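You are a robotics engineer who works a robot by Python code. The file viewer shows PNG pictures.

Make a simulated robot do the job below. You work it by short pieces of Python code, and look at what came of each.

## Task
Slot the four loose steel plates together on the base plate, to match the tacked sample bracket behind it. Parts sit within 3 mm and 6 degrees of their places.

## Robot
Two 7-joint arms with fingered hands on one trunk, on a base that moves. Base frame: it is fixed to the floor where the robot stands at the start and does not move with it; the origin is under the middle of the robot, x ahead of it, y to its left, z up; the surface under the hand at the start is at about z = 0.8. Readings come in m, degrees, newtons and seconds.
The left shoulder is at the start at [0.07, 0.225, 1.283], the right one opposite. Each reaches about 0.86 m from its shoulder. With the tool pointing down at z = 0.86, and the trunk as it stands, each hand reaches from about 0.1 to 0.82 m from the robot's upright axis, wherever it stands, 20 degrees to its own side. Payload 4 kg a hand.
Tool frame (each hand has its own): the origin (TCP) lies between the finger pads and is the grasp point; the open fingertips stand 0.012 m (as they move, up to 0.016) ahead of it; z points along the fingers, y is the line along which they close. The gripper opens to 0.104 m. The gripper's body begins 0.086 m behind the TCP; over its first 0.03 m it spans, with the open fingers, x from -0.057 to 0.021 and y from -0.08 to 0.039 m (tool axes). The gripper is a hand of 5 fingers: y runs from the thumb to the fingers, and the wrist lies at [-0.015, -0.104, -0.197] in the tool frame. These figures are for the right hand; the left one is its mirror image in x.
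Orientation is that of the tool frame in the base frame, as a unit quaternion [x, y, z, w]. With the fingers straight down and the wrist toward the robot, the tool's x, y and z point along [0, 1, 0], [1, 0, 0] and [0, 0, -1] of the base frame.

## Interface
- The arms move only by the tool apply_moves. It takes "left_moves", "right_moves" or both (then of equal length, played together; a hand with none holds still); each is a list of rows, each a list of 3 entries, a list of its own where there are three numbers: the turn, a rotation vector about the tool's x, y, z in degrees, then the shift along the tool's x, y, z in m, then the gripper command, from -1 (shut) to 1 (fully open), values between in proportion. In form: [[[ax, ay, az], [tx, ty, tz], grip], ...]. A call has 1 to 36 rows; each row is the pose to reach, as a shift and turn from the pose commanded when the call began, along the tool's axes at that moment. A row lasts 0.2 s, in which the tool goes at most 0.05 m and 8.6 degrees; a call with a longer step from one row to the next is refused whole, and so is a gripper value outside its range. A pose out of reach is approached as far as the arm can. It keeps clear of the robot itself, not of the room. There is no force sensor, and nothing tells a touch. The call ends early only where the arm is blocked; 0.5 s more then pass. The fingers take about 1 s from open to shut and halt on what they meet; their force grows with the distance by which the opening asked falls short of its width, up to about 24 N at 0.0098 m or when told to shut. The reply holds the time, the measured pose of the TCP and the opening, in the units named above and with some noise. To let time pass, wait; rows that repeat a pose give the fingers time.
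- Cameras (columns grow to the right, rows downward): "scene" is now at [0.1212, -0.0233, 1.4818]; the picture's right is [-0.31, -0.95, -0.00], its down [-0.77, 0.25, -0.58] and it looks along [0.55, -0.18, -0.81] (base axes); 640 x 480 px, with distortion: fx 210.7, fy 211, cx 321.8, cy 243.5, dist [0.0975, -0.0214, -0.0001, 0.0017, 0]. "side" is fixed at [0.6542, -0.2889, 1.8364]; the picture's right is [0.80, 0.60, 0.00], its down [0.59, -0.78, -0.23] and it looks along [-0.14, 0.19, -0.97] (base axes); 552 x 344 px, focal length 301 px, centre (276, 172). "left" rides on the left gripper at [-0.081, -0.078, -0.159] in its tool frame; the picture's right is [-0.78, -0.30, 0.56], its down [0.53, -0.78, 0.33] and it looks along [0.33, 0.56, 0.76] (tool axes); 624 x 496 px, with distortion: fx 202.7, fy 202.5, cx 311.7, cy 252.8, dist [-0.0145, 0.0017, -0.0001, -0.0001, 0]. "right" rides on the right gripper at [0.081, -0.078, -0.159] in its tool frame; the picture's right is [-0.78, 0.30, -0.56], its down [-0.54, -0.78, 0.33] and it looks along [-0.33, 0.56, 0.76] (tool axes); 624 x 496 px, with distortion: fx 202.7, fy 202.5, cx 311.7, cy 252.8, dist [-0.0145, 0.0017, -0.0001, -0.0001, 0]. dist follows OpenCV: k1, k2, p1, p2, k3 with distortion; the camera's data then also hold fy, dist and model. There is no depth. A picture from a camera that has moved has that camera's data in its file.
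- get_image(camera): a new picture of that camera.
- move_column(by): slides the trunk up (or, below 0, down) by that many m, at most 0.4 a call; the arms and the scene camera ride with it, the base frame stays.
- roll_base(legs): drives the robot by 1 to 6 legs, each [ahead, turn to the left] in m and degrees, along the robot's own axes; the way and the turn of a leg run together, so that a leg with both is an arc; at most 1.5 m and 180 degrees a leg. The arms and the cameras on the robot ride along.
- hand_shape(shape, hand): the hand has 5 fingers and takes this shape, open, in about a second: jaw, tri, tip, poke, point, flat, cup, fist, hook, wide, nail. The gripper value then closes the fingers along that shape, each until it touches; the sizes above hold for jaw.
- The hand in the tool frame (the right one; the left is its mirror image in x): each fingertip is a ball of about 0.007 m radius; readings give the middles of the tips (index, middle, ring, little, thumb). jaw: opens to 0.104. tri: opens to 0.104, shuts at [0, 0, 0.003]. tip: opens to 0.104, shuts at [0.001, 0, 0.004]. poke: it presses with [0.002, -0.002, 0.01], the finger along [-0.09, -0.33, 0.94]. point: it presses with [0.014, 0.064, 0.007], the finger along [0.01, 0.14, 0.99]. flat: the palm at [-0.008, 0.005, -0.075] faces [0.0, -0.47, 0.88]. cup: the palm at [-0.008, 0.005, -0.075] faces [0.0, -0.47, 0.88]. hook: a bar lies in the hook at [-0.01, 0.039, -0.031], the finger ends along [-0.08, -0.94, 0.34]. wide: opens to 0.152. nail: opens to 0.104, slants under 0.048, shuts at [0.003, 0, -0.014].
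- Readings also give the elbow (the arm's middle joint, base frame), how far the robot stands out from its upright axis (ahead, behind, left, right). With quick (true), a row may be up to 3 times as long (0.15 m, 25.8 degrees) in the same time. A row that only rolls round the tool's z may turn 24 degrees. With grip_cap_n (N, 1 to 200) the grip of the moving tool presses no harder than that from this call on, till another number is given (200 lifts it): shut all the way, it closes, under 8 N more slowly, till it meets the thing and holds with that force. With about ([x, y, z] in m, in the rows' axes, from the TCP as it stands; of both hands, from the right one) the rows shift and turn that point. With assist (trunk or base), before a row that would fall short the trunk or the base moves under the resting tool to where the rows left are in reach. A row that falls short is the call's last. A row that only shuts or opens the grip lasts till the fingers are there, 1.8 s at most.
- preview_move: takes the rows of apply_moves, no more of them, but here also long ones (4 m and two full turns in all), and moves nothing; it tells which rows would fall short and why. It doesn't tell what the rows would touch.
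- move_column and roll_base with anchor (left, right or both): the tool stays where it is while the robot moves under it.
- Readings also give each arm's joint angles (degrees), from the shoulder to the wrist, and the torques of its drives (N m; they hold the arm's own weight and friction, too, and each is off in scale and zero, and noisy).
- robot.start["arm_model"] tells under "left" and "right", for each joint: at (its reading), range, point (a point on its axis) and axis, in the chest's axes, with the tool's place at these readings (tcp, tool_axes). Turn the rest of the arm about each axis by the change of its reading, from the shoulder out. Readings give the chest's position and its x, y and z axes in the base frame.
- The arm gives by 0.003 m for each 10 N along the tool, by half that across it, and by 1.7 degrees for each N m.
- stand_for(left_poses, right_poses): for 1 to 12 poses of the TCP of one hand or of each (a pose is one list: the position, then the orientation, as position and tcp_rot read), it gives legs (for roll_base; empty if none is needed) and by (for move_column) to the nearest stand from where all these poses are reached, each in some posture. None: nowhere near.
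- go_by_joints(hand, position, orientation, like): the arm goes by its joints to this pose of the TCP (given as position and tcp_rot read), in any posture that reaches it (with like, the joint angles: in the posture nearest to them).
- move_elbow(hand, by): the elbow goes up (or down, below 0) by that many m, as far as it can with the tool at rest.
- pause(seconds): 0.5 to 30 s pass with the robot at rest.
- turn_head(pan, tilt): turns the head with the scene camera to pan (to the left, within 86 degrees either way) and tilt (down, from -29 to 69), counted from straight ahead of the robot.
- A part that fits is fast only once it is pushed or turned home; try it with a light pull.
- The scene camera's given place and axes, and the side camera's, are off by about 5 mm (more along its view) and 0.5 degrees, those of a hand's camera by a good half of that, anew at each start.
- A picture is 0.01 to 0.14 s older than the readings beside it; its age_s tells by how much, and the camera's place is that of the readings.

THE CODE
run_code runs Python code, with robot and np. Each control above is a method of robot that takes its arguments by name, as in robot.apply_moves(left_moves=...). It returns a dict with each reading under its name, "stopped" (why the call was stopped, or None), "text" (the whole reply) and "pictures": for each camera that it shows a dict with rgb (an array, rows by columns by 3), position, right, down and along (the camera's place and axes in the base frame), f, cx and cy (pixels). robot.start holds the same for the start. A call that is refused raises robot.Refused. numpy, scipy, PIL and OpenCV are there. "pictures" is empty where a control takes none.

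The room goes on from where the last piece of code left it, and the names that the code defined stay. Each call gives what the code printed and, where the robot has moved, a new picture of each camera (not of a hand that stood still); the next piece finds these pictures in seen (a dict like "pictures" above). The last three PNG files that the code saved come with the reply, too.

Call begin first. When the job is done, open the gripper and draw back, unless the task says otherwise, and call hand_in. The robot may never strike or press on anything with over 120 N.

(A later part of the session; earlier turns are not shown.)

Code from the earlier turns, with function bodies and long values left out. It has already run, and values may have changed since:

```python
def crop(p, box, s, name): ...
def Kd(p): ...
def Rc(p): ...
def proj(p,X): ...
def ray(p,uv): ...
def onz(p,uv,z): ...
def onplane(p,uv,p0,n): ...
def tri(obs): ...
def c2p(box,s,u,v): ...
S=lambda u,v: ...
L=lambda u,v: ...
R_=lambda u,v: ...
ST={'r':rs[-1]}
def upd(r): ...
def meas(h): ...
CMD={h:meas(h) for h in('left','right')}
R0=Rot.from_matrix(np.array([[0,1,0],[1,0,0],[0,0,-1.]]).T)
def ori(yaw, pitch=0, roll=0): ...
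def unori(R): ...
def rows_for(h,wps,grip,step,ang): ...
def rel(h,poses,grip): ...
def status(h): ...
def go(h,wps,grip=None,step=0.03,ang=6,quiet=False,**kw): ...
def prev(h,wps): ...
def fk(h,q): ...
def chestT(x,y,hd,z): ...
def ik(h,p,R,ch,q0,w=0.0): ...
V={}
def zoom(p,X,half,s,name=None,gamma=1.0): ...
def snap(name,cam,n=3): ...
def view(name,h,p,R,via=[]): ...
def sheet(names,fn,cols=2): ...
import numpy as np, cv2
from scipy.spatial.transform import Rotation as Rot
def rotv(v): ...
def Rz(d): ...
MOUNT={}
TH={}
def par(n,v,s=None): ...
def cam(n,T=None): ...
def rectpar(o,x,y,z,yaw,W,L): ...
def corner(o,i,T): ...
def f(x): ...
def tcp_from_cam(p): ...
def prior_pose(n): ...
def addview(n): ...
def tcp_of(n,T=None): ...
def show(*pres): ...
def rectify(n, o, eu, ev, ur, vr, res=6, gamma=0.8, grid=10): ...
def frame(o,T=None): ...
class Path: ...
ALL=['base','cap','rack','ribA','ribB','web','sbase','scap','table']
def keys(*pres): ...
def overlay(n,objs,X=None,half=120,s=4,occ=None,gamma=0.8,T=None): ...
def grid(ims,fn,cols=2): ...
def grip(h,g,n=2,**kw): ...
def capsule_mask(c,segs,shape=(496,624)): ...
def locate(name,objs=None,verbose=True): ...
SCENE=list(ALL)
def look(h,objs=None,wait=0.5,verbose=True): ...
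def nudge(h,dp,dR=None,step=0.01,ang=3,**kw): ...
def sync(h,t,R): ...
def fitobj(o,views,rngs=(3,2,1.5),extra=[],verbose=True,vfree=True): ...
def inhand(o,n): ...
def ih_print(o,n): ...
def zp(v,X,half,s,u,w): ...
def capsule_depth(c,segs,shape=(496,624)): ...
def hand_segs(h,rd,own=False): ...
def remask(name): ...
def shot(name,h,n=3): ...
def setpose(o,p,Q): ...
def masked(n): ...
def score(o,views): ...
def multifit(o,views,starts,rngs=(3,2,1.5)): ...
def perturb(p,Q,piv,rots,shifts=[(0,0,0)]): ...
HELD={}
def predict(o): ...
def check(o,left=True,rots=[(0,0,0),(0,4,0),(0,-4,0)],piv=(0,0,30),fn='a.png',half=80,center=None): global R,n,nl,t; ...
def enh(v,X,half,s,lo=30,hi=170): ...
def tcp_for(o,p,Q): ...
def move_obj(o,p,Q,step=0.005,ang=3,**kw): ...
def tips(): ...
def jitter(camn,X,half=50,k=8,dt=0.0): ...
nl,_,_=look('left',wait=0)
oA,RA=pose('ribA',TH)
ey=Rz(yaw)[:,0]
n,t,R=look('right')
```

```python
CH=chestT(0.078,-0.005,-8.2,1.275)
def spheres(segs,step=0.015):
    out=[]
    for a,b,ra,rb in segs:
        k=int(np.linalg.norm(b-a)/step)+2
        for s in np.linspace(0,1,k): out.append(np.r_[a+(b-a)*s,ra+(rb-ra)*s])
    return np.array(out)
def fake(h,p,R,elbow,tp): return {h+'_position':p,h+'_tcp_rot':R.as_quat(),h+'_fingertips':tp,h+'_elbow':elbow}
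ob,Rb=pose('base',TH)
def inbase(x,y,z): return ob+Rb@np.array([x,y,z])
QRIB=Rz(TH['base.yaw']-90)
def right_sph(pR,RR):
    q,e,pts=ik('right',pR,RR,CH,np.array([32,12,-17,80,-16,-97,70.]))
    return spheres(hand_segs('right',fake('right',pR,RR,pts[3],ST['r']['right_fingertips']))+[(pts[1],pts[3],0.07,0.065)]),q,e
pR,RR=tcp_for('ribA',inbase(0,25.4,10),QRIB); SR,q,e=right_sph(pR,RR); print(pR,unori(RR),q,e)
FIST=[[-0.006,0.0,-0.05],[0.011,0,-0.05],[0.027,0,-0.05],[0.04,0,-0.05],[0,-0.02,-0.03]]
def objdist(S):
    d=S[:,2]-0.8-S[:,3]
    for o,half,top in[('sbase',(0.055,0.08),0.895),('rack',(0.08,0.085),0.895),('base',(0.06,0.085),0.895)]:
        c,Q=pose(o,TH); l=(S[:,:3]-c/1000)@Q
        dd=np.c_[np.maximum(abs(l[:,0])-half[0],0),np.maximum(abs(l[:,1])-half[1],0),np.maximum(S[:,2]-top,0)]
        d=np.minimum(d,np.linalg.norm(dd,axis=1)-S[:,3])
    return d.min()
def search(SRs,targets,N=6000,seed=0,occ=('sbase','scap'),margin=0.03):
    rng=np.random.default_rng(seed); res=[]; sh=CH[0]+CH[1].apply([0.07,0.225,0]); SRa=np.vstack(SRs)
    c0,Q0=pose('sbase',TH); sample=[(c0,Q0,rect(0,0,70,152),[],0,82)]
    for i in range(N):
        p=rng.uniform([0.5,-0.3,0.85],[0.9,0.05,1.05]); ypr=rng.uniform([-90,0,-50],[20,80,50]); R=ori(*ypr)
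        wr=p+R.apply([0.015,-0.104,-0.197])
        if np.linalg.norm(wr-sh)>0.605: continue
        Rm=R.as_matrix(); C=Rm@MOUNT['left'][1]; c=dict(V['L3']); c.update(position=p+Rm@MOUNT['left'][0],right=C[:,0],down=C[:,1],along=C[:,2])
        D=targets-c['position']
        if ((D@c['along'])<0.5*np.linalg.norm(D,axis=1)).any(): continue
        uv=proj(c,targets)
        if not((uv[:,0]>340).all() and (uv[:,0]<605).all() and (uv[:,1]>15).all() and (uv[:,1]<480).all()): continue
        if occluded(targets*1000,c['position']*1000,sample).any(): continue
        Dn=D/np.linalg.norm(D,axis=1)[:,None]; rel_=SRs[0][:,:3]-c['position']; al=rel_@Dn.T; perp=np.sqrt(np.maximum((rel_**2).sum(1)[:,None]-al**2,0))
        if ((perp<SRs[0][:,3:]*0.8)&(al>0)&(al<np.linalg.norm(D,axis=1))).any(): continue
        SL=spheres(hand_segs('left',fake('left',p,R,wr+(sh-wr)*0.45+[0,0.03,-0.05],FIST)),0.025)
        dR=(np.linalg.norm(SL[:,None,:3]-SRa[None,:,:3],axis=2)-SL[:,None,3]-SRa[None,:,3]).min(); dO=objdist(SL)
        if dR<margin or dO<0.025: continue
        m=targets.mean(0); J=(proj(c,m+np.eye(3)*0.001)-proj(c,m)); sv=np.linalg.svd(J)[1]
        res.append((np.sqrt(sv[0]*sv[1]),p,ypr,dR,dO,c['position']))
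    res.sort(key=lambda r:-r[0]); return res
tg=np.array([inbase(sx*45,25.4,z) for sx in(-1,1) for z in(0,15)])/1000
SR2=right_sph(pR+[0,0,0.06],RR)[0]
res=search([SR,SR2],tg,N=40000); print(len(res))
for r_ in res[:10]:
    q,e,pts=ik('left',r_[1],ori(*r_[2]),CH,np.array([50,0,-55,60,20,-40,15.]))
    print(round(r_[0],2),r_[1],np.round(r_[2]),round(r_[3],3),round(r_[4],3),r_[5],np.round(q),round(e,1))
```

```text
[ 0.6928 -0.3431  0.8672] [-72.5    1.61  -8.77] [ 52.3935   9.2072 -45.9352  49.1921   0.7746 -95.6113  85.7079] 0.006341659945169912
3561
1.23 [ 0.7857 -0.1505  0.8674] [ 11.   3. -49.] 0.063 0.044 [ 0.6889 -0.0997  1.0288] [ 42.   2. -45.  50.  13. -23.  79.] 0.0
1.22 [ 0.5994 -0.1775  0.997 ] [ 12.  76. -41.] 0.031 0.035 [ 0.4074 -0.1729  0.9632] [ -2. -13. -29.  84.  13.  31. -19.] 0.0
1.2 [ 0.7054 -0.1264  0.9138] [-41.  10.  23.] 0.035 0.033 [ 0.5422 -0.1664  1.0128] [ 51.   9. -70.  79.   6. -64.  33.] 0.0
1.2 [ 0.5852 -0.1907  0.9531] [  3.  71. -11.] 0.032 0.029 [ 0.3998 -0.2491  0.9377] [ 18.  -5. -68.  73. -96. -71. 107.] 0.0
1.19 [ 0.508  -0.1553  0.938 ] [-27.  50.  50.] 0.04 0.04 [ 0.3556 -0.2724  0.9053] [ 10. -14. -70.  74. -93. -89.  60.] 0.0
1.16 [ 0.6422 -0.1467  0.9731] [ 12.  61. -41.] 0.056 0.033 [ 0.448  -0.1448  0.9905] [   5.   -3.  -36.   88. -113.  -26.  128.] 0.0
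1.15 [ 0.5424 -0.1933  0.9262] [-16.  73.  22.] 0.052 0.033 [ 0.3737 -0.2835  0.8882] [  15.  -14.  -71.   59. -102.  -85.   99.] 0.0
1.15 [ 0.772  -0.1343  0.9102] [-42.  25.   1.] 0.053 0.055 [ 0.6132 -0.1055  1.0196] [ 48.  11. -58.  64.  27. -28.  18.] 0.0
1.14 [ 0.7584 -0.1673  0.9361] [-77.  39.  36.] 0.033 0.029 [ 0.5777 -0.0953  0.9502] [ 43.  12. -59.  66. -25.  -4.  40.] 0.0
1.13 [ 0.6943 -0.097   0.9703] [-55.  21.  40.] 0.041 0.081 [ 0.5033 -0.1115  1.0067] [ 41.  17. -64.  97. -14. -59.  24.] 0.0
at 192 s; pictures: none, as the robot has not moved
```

```python
sync('right',t,R)
p0,R0_=CMD['right']
pH,RH=tcp_for('ribA',inbase(0,25.4,45),QRIB)
wp=[(np.r_[p0[:2],0.985],R0_),((0.62,-0.15,0.99),ori(-25,0,-8)),((pH[0],pH[1],0.98),RH),(pH,RH)]
print(prev('right',wp)[:300])
go('right',wp[:1],step=0.02)
go('right',wp[1:],step=0.03,ang=6); tips()
STATIC=[o for o in ALL if o!='ribA']
check('ribA',left=False,rots=[(a,b,c) for a in(0,3) for b in(0,) for c in(0,-2,2)],piv=(0,19,43),half=90)
```

```text
every row is in reach
right fingertips at the last pose, as now bent (base frame): [[0.7, -0.347, 0.896], [0.685, -0.353, 0.899], [0.675, -0.343, 0.97], [0.664, -0.345, 0.977], [0.688, -0.336, 0.898]]
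right p=[0.5395 0.1207 0.9843] ypr=[10.23 -0.38  0.28] err_mm=[-0.7  1.5 -0.7] w=0.0012 q=[67.7, -6.5, -86.3, 93.9, 32.2, -89.9, 77.7] elbow=[0.4228, -0.2219, 1.1504] chest=[0.0786, -0.0049, 1.2723]
right p=[ 0.6913 -0.343   0.9027] ypr=[-72.69   1.72  -8.5 ] err_mm=[-1.5  0.1  0.5] w=0.0004 q=[66.0, 18.7, -76.4, 56.7, 31.5, -97.6, 99.0] elbow=[0.3941, -0.3652, 1.1456] chest=[0.0785, -0.0053, 1.2727]
tips [[8.3, 7.1, 5.6], [-9.6, 6.7, 3.9], [-24.6, -3.6, -66.0], [-37.1, -5.8, -71.5], [0.7, -10.5, 3.0]] 0.0004 t 197.7
R43 fit (183, 0.122) tcp [ 690.9 -343.2  902.9] [-72.65   1.73  -8.42] vs prior [-0.6   0.04  0.04] [ 0.   -0.07  0.04] vs cmd [-1.9 -0.1  0.7]
scores [1.83 1.83 1.83 1.83 1.82 1.82]
ribA fit (380, 0.127) n [137] {'x': (678.53, 0.62), 'y': (-332.91, 1.83), 'z': (879.91, 3.69), 'yaw': (-77.62, 0.73), 'pit': (-2.64, 0.86), 'rol': (-4.14, 1.37)}
in hand [ -5.24 -14.18  23.59] rot(tool axes) [-0.35  4.07  5.04]
at 198 s; pictures: scene, right, side, a.png
```

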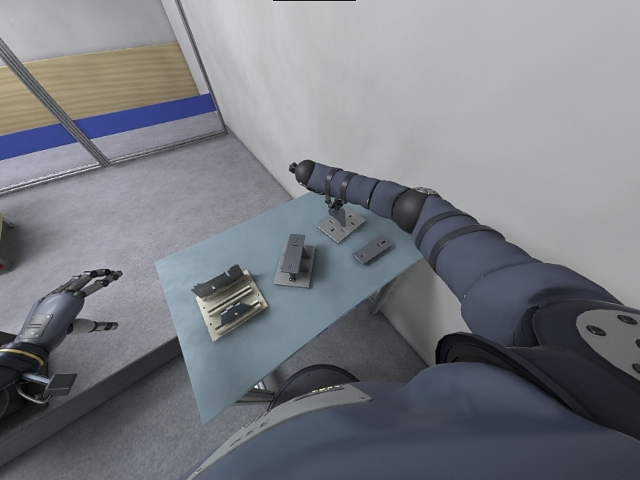

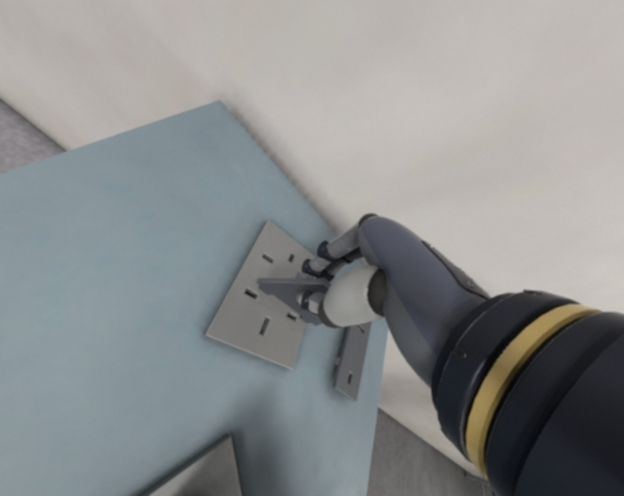

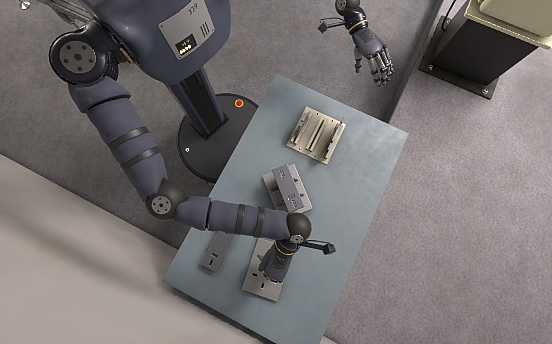

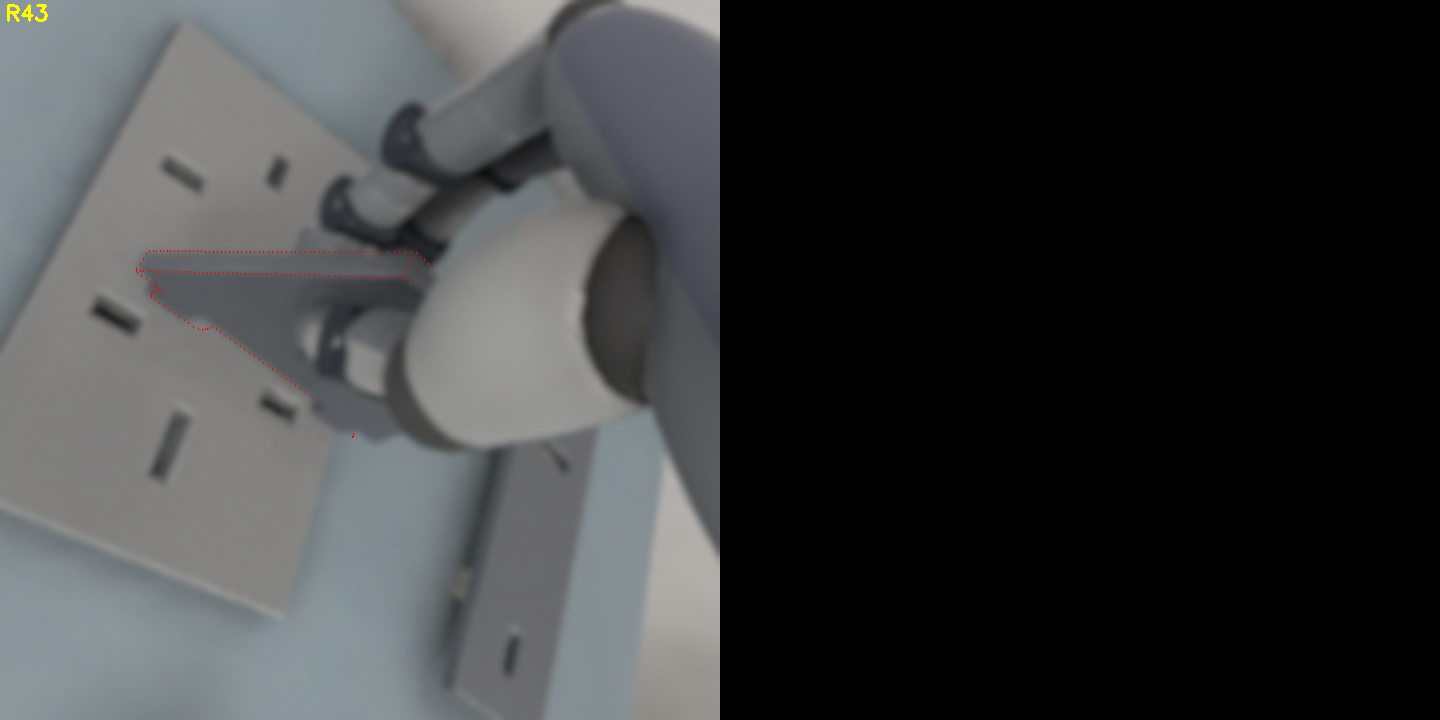

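```python
def mkheld(p,rv): return np.array(p,float),(Rot.from_rotvec(rv,degrees=True)*R0.inv()).as_matrix()
HELD['ribA']=mkheld([-12,-0.5,49.5],[1.5,10,-1.4])
pi_,Ri_=np.array([0.66,0.16,1.03]),ori(-30,20)
qi,e,_=ik('left',pi_,Ri_,CH,np.array([30,15,-35,100,25,-65,10.])); print(np.round(qi),e)
r=upd(robot.go_by_joints(hand='left',position=pi_.tolist(),orientation=Ri_.as_quat().tolist(),like=qi.tolist())); print(r['stopped']); CMD['left']=(pi_,Ri_); print(status('left'))
r=upd(robot.hand_shape(shape='fist',hand='left'))
OBS=((0.765,-0.125,0.92),ori(-42,25))
wp=[((0.75,-0.06,0.98),ori(-40,25)),OBS]; print(prev('left',wp)[:200])
go('left',wp); tips()
check('ribA',rots=[(a,b,c) for a in(0,3) for b in(0,3) for c in(0,-3,3)],piv=(0,19,43),half=90)
```

```text
[ 16.  46. -13. 119.  44. -59.  11.] 0.0012358093923828552
None
left p=[0.6599 0.1602 1.0304] ypr=[-29.93  19.91  -0.07] err_mm=[-0.1  0.2  0.4] w=0.1038 q=[17.2, 46.9, -13.9, 118.8, 44.5, -58.6, 11.9] elbow=[0.2972, 0.4324, 1.0591] chest=[0.0777, -0.0046, 1.2728]
every row is in reach
left fingertips at the last pose, as now bent (base frame): [[0.74, -0.109, 0.967], [0.749, -0.097, 0.966], [0.756, -0.084, 0.967], [0.765, -0.073, 0.971], [0.758, -0.147, 0.946]
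left p=[ 0.7647 -0.1269  0.9213] ypr=[-42.16  24.98   0.17] err_mm=[-0.3 -1.9  1.3] w=0.0002 q=[39.9, 6.5, -39.5, 68.8, 29.2, -35.6, -0.8] elbow=[0.404, 0.2023, 1.0288] chest=[0.0777, -0.0046, 1.2728]
tips [[9.4, 6.8, 4.1], [-9.6, 6.7, 3.9], [-24.6, -3.6, -66.0], [-37.1, -5.8, -71.5], [0.4, -9.1, 2.9]] 0.0014 t 206.1
R44 fit (184, 0.147) tcp [ 690.8 -343.4  902.7] [-72.64   1.71  -8.42] vs prior [-0.63 -0.02 -0.09] [ 0.01 -0.07  0.05] vs cmd [-1.9 -0.2  0.5]
L37 fit (289, 0.196) tcp [ 764.1 -127.1  920. ] [-42.04  25.19   0.07] vs prior [ 0.1  -1.01 -0.68] [-0.05 -0.04 -0.04] vs cmd [-0.9 -2.1 -0. ]
scores [2.67 2.6  2.6  2.49 2.47 2.46]
ribA fit (891, 0.199) n [130, 99] {'x': (678.55, 0.1), 'y': (-344.67, 0.22), 'z': (854.26, 0.22), 'yaw': (-71.93, 0.21), 'pit': (2.29, 0.18), 'rol': (8.62, 0.14)}
in hand [-4.91 -3.89 49.58] rot(tool axes) [ 4.02 17.02 -0.71]
at 207 s; pictures: scene, left, side, a.png
```

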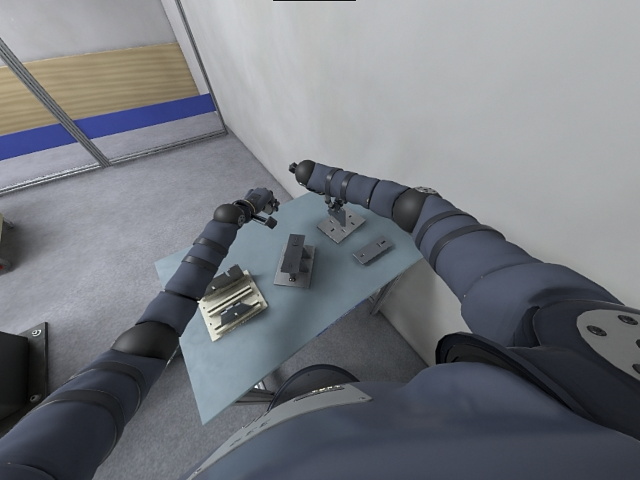

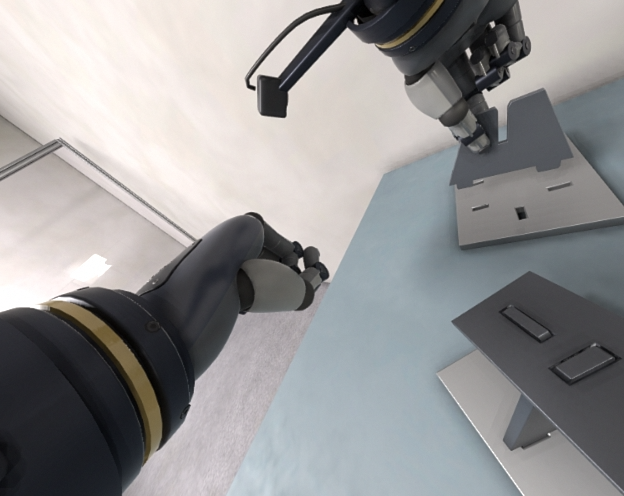

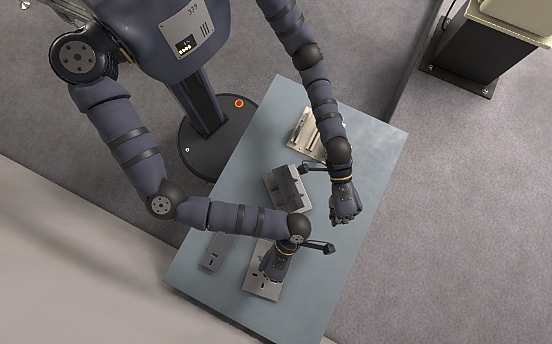

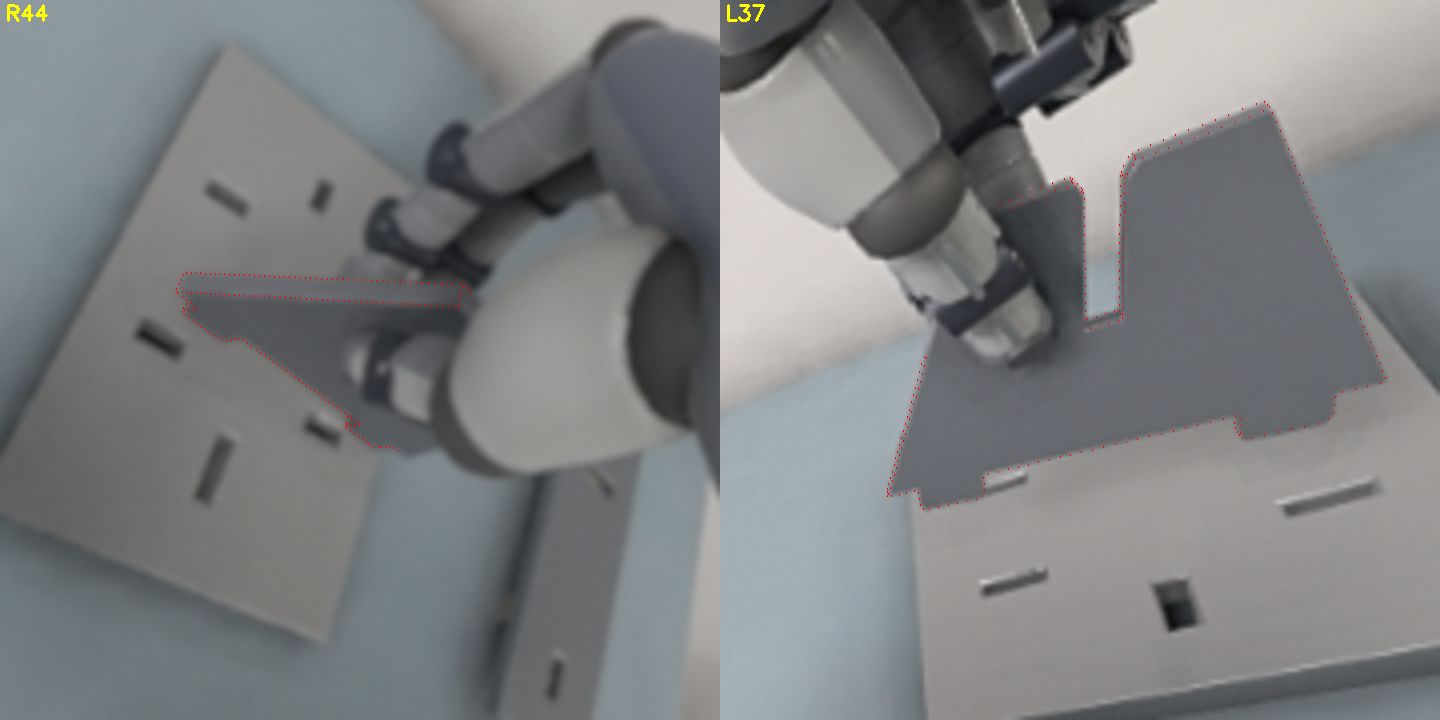

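```python
fitobj('ribA',[n,nl],(1.5,1.5),extra=['g.rtc','g.rtl','g.th','g.tch','g.rb','g.rt','g.H','g.nw','g.nd','g.nch','g.ncv','g.t']); show('g.'); HELD['ribA']=inhand('ribA',n); ih_print('ribA',n)
def prof(nv,o,eu,ev,ur,vr,res=10):
    c=cam(nv); us=np.arange(ur[0],ur[1],1/res); vs=np.linspace(vr[0],vr[1],15)
    U,W=np.meshgrid(us,vs); X=(np.array(o)+U[...,None]*np.array(eu)+W[...,None]*np.array(ev))/1000
    uv=proj(c,X.reshape(-1,3)).reshape(U.shape+(2,)).astype(np.float32)
    return us,cv2.remap(V[nv]['f32'].mean(2),uv[...,0],uv[...,1],cv2.INTER_CUBIC).mean(0)
from scipy.signal import find_peaks
def pk(us,pr):
    g=np.gradient(cv2.GaussianBlur(pr[None],(0,0),1.5)[0],us); i,_=find_peaks(abs(g),height=4,prominence=3)
    return [(round(float(us[k]),2),int(g[k])) for k in i]
for nv in['L8','L10','R3','R4','R5','R6']:
    for nm,c,ax,hw in[('A far y',(34,25.4),1,5),('A near y',(-34,25.4),1,5),('B far y',(34,-30),1,5),('A far x',(34,25.4),0,1.5),('A near x',(-34,25.4),0,1.5)]:
        eu,ev=Rb[:,ax],Rb[:,1-ax]; rr=8 if ax==1 else 13
        us,pr=prof(nv,inbase(*c,0),eu,ev,(-rr,rr),(-hw,hw)); print(nv,nm,pk(us,pr))
```

```text
ribA fit (908, 0.177) n [126, 112] {'x': (678.27, 0.19), 'y': (-344.72, 0.27), 'z': (854.72, 0.28), 'yaw': (-72.02, 0.36), 'pit': (2.7, 0.31), 'rol': (8.65, 0.29)}
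g. {'H': 69.01, 't': 6.19, 'rb': 49.19, 'rt': 25.61, 'rtc': 33.79, 'rtl': 15.68, 'th': 7.89, 'tch': 1.0, 'nw': 7.34, 'nd': 34.72, 'nch': 1.5, 'ncv': 3.0, 'rul': 19.48, 'uh': 8.1, 'wl': 139.28, 'wb1': 51.98, 'wb1l': 19.91, 'wb2': -53.85, 'wb2l': 13.85, 'yA': 25.03, 'yB': -29.67, 'wu1': 51.31, 'wu1l': 15.05, 'wu2': -54.27, 'wu2l': 19.88, 'sl': 0.5, 'csl': 1.31, 'bt': 9.08, 'ct': 5.99}
in hand [-5.25 -3.86 49.11] rot(tool axes) [ 4.45 17.05 -0.61]
L8 A far y [(-6.1, 31), (-3.8, -58), (-1.2, 4), (0.5, -12), (3.1, 44)]
L8 A near y [(-5.8, 10), (-3.6, -36), (-0.8, 5), (1.2, -24), (3.2, 53), (5.3, -4)]
L8 B far y [(-5.5, 11), (-2.5, -33), (3.6, 28)]
L8 A far x [(-11.0, 4), (-8.9, -39), (2.2, -6), (8.1, 43)]
L8 A near x [(-8.2, -37), (-5.1, 4), (1.6, 4), (4.9, -7), (8.5, 41)]
L10 A far y [(-5.8, 31), (-3.6, -63), (0.2, -31), (3.1, 59)]
L10 A near y [(-5.6, 13), (-3.6, -46), (-1.4, 6), (0.7, -38), (3.1, 66)]
L10 B far y [(-5.4, 30), (-3.1, -53), (-0.2, 4), (1.3, -17), (3.4, 42), (6.5, -4)]
L10 A far x [(-8.6, -56), (-6.9, 7), (-5.9, -5), (-5.0, 4), (-3.8, -4), (-1.8, 4), (0.8, -4), (3.3, -5), (5.1, -5), (8.1, 40)]
L10 A near x [(-9.9, 8), (-8.1, -39), (-5.6, 7), (-2.4, -4), (-0.9, 8), (-0.0, -4), (6.8, -6), (8.5, 88)]
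R3 A far y [(-6.2, 22), (-3.1, -65), (2.8, 44)]
R3 A near y [(-6.0, 28), (-3.2, -70), (2.7, 42)]
R3 B far y [(-5.8, 19), (-2.3, -40), (3.1, 33)]
R3 A far x [(-8.1, -44), (7.7, 33)]
R3 A near x [(-8.0, -52), (7.9, 33)]
R4 A far y [(-5.6, 38), (-3.4, -90), (3.2, 53)]
R4 A near y [(-5.4, 52), (-3.6, -96), (2.6, 53)]
R4 B far y [(-5.1, 32), (-2.5, -58), (3.5, 38)]
R4 A far x [(-8.4, -61), (3.5, 12), (8.5, 39)]
R4 A near x [(-10.0, 11), (-8.0, -93), (-6.5, 4), (6.4, 32), (8.3, 42)]
R5 A far y [(-6.1, 25), (-3.4, -54), (2.4, 42)]
R5 A near y [(-5.9, 14), (-3.4, -36), (2.4, 39)]
R5 B far y [(-5.8, 14), (-2.5, -33), (3.2, 32)]
R5 A far x [(-7.7, -41), (7.9, 33)]
R5 A near x [(-7.1, -36), (8.0, 37)]
R6 A far y [(-6.2, 16), (-3.5, -42), (2.5, 40)]
R6 A near y [(-6.3, 8), (-1.6, -28), (2.2, 32)]
R6 B far y [(-6.1, 8), (-2.9, -28), (3.0, 32)]
R6 A far x [(-8.0, -40), (7.9, 38)]
R6 A near x [(-7.8, -22), (7.9, 31)]
at 207 s; pictures: none, as the robot has not moved
```

```python
TH['g.H']=69.7; TH['g.t']=6.0; TH['g.rb']=49.6; TH['g.nw']=7.0; TH['g.nd']=35.2; TH['g.th']=7.8; TH['g.rtc']=33.9
YA,YB=24.85,-30.15
def report(o,tp,tQ,pts):
    p,Q=pose(o,TH); e=Rb.T@(p-tp); rv=Rb.T@Rot.from_matrix(Q@tQ.T).as_rotvec(degrees=True)
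    print(' >>',o,'offset(base axes)',np.round(e,2),'rot',np.round(rv,2),'| pts',[np.round(Rb.T@((p+Q@x)-(tp+tQ@x)),1).tolist() for x in np.array(pts,float)])
    return e,rv
RIBPTS=[(0,34,-7.8),(0,-34,-7.8),(0,0,70)]
TA=inbase(0,YA,0)
sync('right',t,R)
print(prev('right',[tcp_for('ribA',TA+[0,0,0],QRIB)])[:200])
go('right',[tcp_for('ribA',TA+[0,0,25],QRIB),tcp_for('ribA',TA+[0,0,11.5],QRIB)],step=0.008,ang=4)
check('ribA',rots=[(a,b,0) for a in(0,2) for b in(0,2,-2)],piv=(0,19,43),half=80); report('ribA',TA,QRIB,RIBPTS); tips()
```

```text
every row is in reach
right fingertips at the last pose, as now bent (base frame): [[0.701, -0.35, 0.849], [0.685, -0.355, 0.854], [0.685, -0.338, 0.925], [0.675, -0.339, 0.933], [0.688, -0.337, 0.851
right p=[ 0.6921 -0.3445  0.8656] ypr=[-71.3    4.31 -17.03] err_mm=[-0.1  0.1 -2. ] w=0.0013 q=[65.7, 8.4, -80.2, 37.0, 30.0, -93.6, 91.9] elbow=[0.4112, -0.3096, 1.1399] chest=[0.0778, -0.0049, 1.2728]
R45 fit (260, 0.154) tcp [ 691.1 -345.   867.2] [-71.36   4.33 -16.89] vs prior [-0.52  0.51  0.42] [ 0.05 -0.12  0.01] vs cmd [-1.  -0.4 -0.4]
L38 fit (309, 0.169) tcp [ 764.  -126.8  920. ] [-42.04  25.17   0.08] vs prior [ 0.05 -0.79 -0.66] [-0.03 -0.04 -0.03] vs cmd [-1.  -1.8  0. ]
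scores [2.29 2.29 2.29 2.29 2.29 2.29]
ribA fit (1018, 0.174) n [119, 123] {'x': (674.15, 0.09), 'y': (-350.02, 0.25), 'z': (820.72, 0.24), 'yaw': (-71.2, 0.24), 'pit': (0.15, 0.18), 'rol': (1.58, 0.12)}
in hand [-3.47 -4.15 49.4 ] rot(tool axes) [ 4.47 18.45 -0.77]
 >> ribA offset(base axes) [ 0.62  0.35 10.18] rot [ 0.15 -1.58  0.04] | pts [[0.8, 0.4, 11.1], [0.8, 0.3, 9.2], [-1.3, 0.2, 10.2]]
tips [[9.4, 6.8, 4.1], [-9.6, 6.7, 3.9], [-24.6, -3.6, -66.0], [-37.1, -5.8, -71.5], [0.4, -9.1, 2.9]] 0.0013 t 208.8
at 209 s; pictures: scene, right, side, a.png
```

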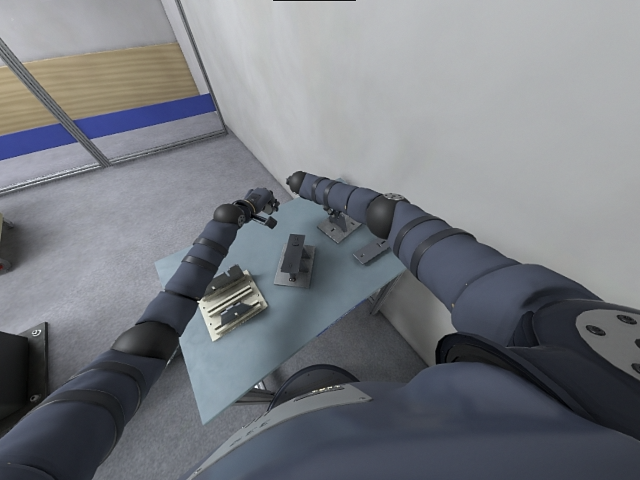

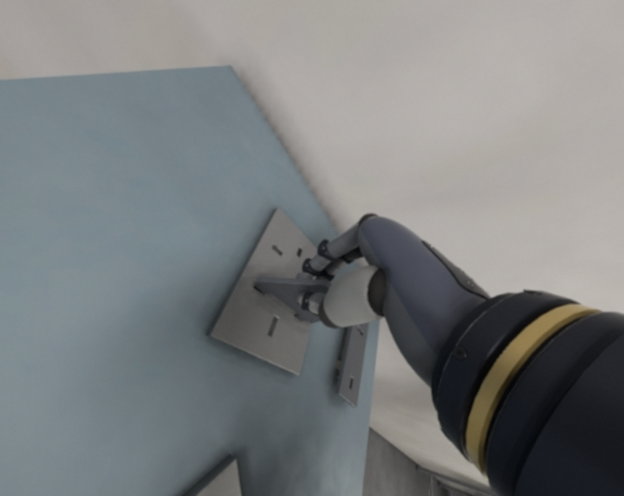

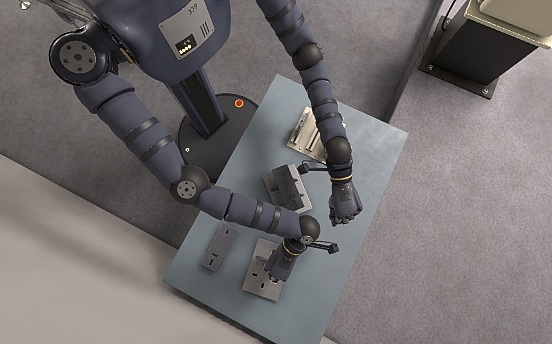

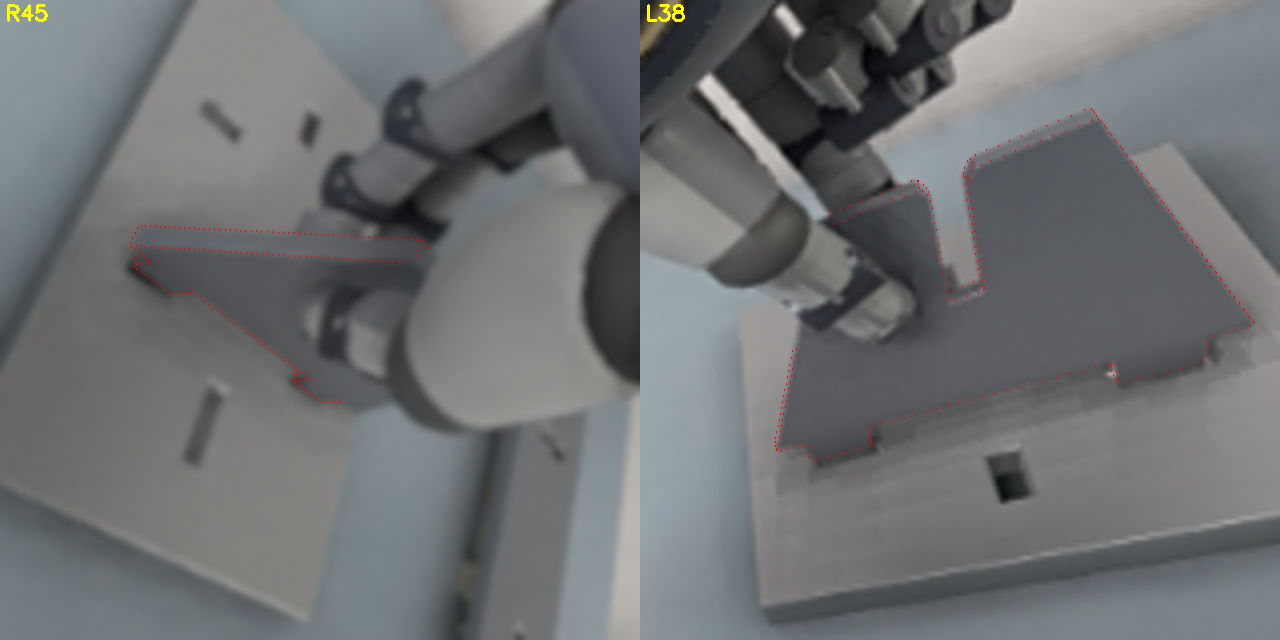

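```python
sync('right',t,R)
Qc=QRIB@rotv([np.radians(-0.4),0,0]); off=Rb@np.array([-0.3,0,0])
go('right',[tcp_for('ribA',TA+off+[0,0,9.5],Qc),tcp_for('ribA',TA+off+[0,0,3.0],Qc)],step=0.002,ang=2)
check('ribA',rots=[(a,b,0) for a in(0,-3) for b in(0,2,-2)],piv=(0,19,43),half=80); report('ribA',TA,QRIB,RIBPTS); tips()
```

```text
right p=[ 0.6939 -0.3447  0.8596] ypr=[-71.17   4.29 -19.16] err_mm=[2.1 0.3 0.2] w=0.0013 q=[66.0, 4.2, -80.5, 28.5, 30.0, -91.0, 88.8] elbow=[0.4173, -0.2858, 1.1415] chest=[0.078, -0.0047, 1.2727]
R46 fit (272, 0.166) tcp [ 692.7 -345.3  859.8] [-71.2    4.3  -18.96] vs prior [-1.4   0.71  1.46] [ 0.06 -0.12  0.02] vs cmd [ 0.9 -0.3  0.5]
L39 fit (311, 0.188) tcp [ 764.  -126.9  920. ] [-42.04  25.18   0.07] vs prior [ 0.02 -0.81 -0.66] [-0.04 -0.04 -0.03] vs cmd [-1.  -1.9  0. ]
scores [2.32 2.32 2.32 2.21 2.21 2.21]
ribA fit (1058, 0.19) n [124, 133] {'x': (674.26, 0.1), 'y': (-350.75, 0.24), 'z': (813.86, 0.23), 'yaw': (-70.98, 0.23), 'pit': (0.4, 0.19), 'rol': (-0.12, 0.13)}
in hand [-3.23 -4.12 49.53] rot(tool axes) [ 4.65 18.83 -1.  ]
 >> ribA offset(base axes) [ 0.49 -0.38  3.32] rot [0.4  0.12 0.26] | pts [[0.5, -0.2, 3.2], [0.5, -0.5, 3.4], [0.6, -0.9, 3.3]]
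tips [[9.4, 6.8, 4.1], [-9.6, 6.7, 3.9], [-24.6, -3.6, -66.0], [-37.1, -5.8, -71.5], [0.4, -9.1, 2.9]] 0.0013 t 210.5
at 211 s; pictures: scene, right, side, a.png
```

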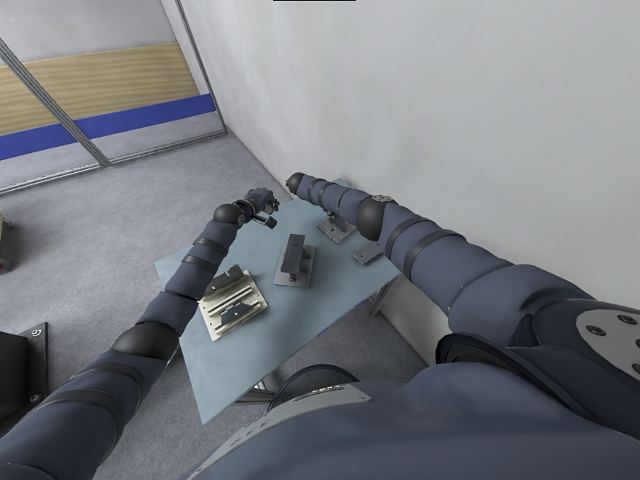

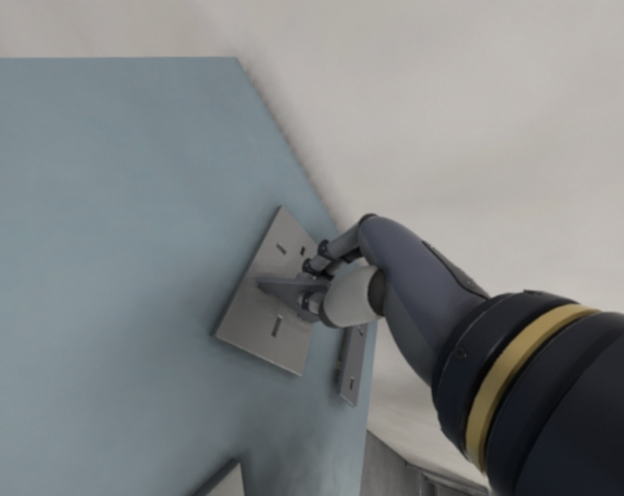

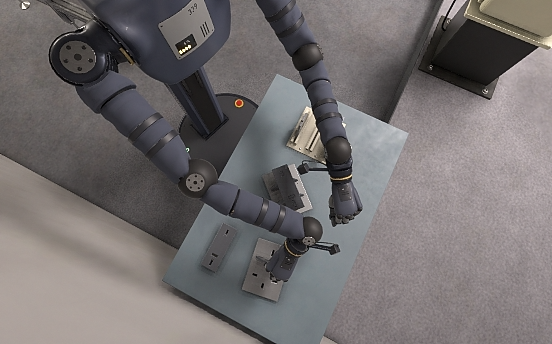

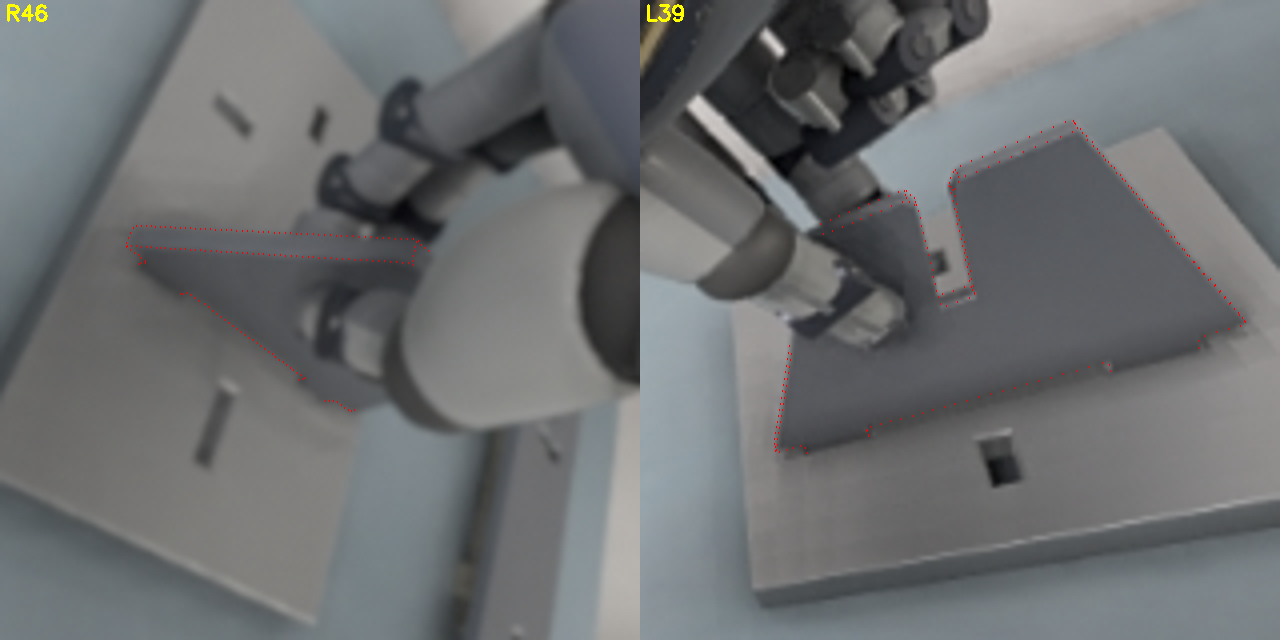

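```python
nudge('right',Rb@np.array([-0.0005,0.0003,-0.0043]),step=0.0015)
check('ribA',rots=[(a,b,0) for a in(0,-2) for b in(0,2,-2)],piv=(0,19,43),half=80); report('ribA',TA,QRIB,RIBPTS); tips()
```

```text
right p=[ 0.6921 -0.3443  0.8556] ypr=[-71.3    4.22 -19.03] err_mm=[0.9 0.5 0.5] w=0.0008 q=[65.7, 4.0, -80.4, 27.9, 29.8, -90.6, 88.9] elbow=[0.4115, -0.2842, 1.1399] chest=[0.0777, -0.0045, 1.2728]
R47 fit (263, 0.147) tcp [ 691.9 -345.5  856.6] [-71.19   4.36 -18.9 ] vs prior [-0.51  0.64  0.32] [ 0.05 -0.08 -0.01] vs cmd [ 0.6 -0.7  1.5]
L40 fit (307, 0.195) tcp [ 763.8 -126.4  920.2] [-42.02  25.22   0.06] vs prior [ 0.1  -0.62 -0.81] [-0.04 -0.   -0.07] vs cmd [-1.2 -1.4  0.2]
scores [2.58 2.58 2.58 2.58 2.58 2.58]
ribA fit (1051, 0.191) n [123, 128] {'x': (673.94, 0.1), 'y': (-350.61, 0.24), 'z': (810.52, 0.23), 'yaw': (-70.99, 0.24), 'pit': (0.94, 0.18), 'rol': (0.39, 0.13)}
in hand [-2.75 -4.65 49.4 ] rot(tool axes) [ 5.24 19.29 -1.06]
 >> ribA offset(base axes) [ 0.23 -0.15 -0.02] rot [ 0.94 -0.39  0.25] | pts [[0.3, 0.1, 0.2], [0.3, -0.2, -0.2], [-0.2, -1.3, -0.0]]
tips [[9.4, 6.8, 4.1], [-9.6, 6.7, 3.9], [-24.6, -3.6, -66.0], [-37.1, -5.8, -71.5], [0.4, -9.1, 2.9]] 0.0008 t 211.9
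at 212 s; pictures: scene, right, side, a.png
```

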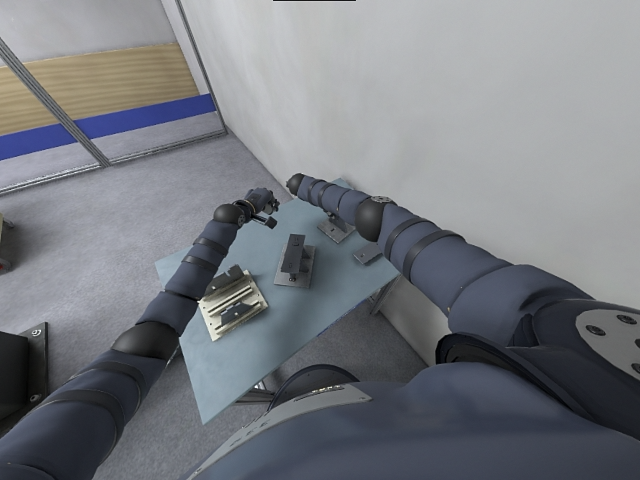

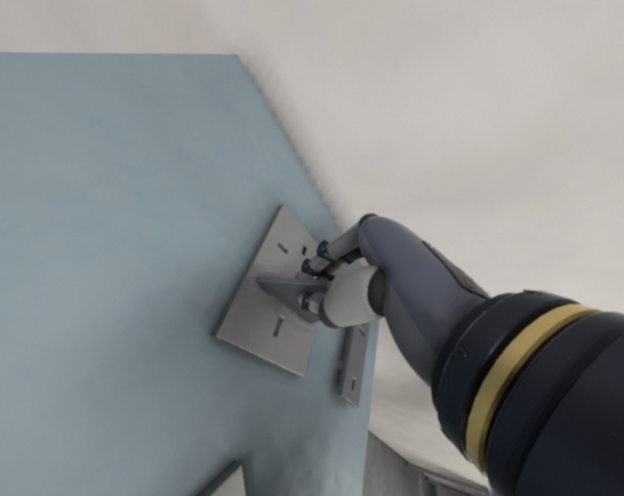

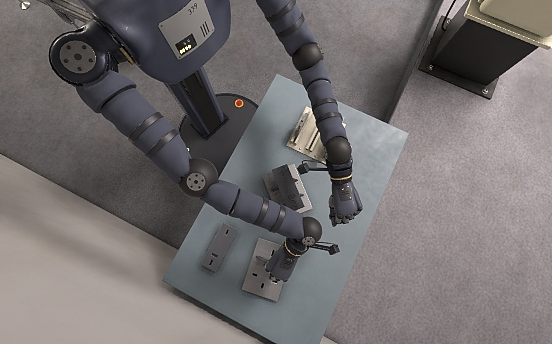

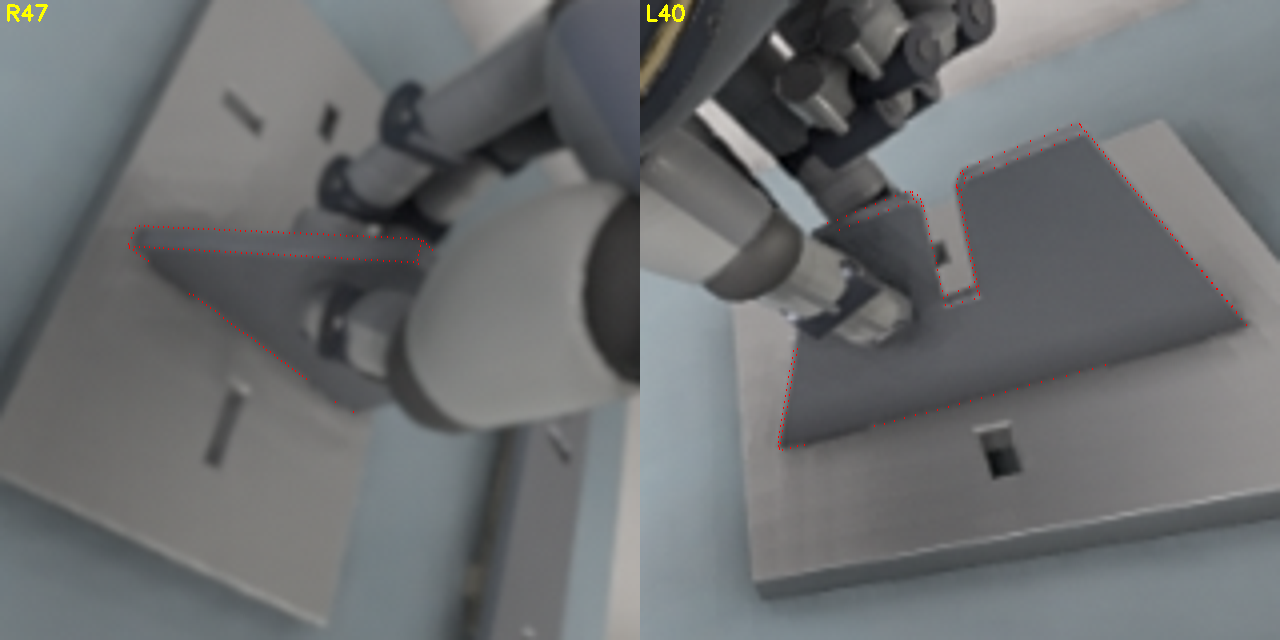

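```python
grip('right',-0.8,2); grip('right',-0.55,2)
nudge('right',[0,0,0.07],step=0.01)
n,t,R=look('right'); nl,_,_=look('left',wait=0)
multifit('ribA',[n,nl],perturb(TA,QRIB,(0,0,0),[(0,a,0) for a in(-4,0,4)])); report('ribA',TA,QRIB,RIBPTS)
grid([overlay(v,['ribA'],TA/1000+[0,0,0.03],80,4,SCENE) for v in(n,nl)],'a.png')
```

```text
grip -0.8 w 0.0102 [[8.2, 11.5, 3.8], [-8.6, 11.9, 4.0], [-25.1, -8.6, -58.6], [-36.8, -8.4, -63.5], [0.2, -12.8, 2.5]] None
grip -0.55 w 0.0224 [[7.9, 17.7, 4.1], [-8.8, 18.7, 3.3], [-25.1, -6.7, -54.1], [-35.8, -8.2, -61.2], [-0.3, -20.2, 2.7]] None
right p=[ 0.6921 -0.3445  0.9261] ypr=[-71.04   4.4  -19.07] err_mm=[0.9 0.3 1. ] w=0.0224 q=[69.6, 11.3, -77.8, 44.4, 30.2, -102.3, 88.6] elbow=[0.4131, -0.3249, 1.1643] chest=[0.0776, -0.0045, 1.2728]
R48 fit (221, 0.155) tcp [ 690.9 -345.   926. ] [-71.16   4.29 -19.06] vs prior [-1.11  0.3   0.08] [ 0.04 -0.03 -0.  ] vs cmd [-0.3 -0.2  0.9]
L41 fit (331, 0.218) tcp [ 763.7 -126.6  920.3] [-42.01  25.21   0.05] vs prior [-0.02 -0.62 -0.8 ] [-0.03 -0.03 -0.05] vs cmd [-1.3 -1.6  0.3]
scores [2.69 2.   1.63]
ribA fit (956, 0.187) n [148, 53] {'x': (673.81, 0.2), 'y': (-350.81, 0.32), 'z': (810.29, 0.2), 'yaw': (-71.39, 0.19), 'pit': (-0.15, 0.27), 'rol': (-0.01, 0.24)}
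 >> ribA offset(base axes) [ 0.04 -0.29 -0.26] rot [-0.15  0.01 -0.16] | pts [[0.0, -0.4, -0.3], [0.0, -0.2, -0.2], [0.1, -0.1, -0.3]]
at 217 s; pictures: scene, right, side, a.png
```

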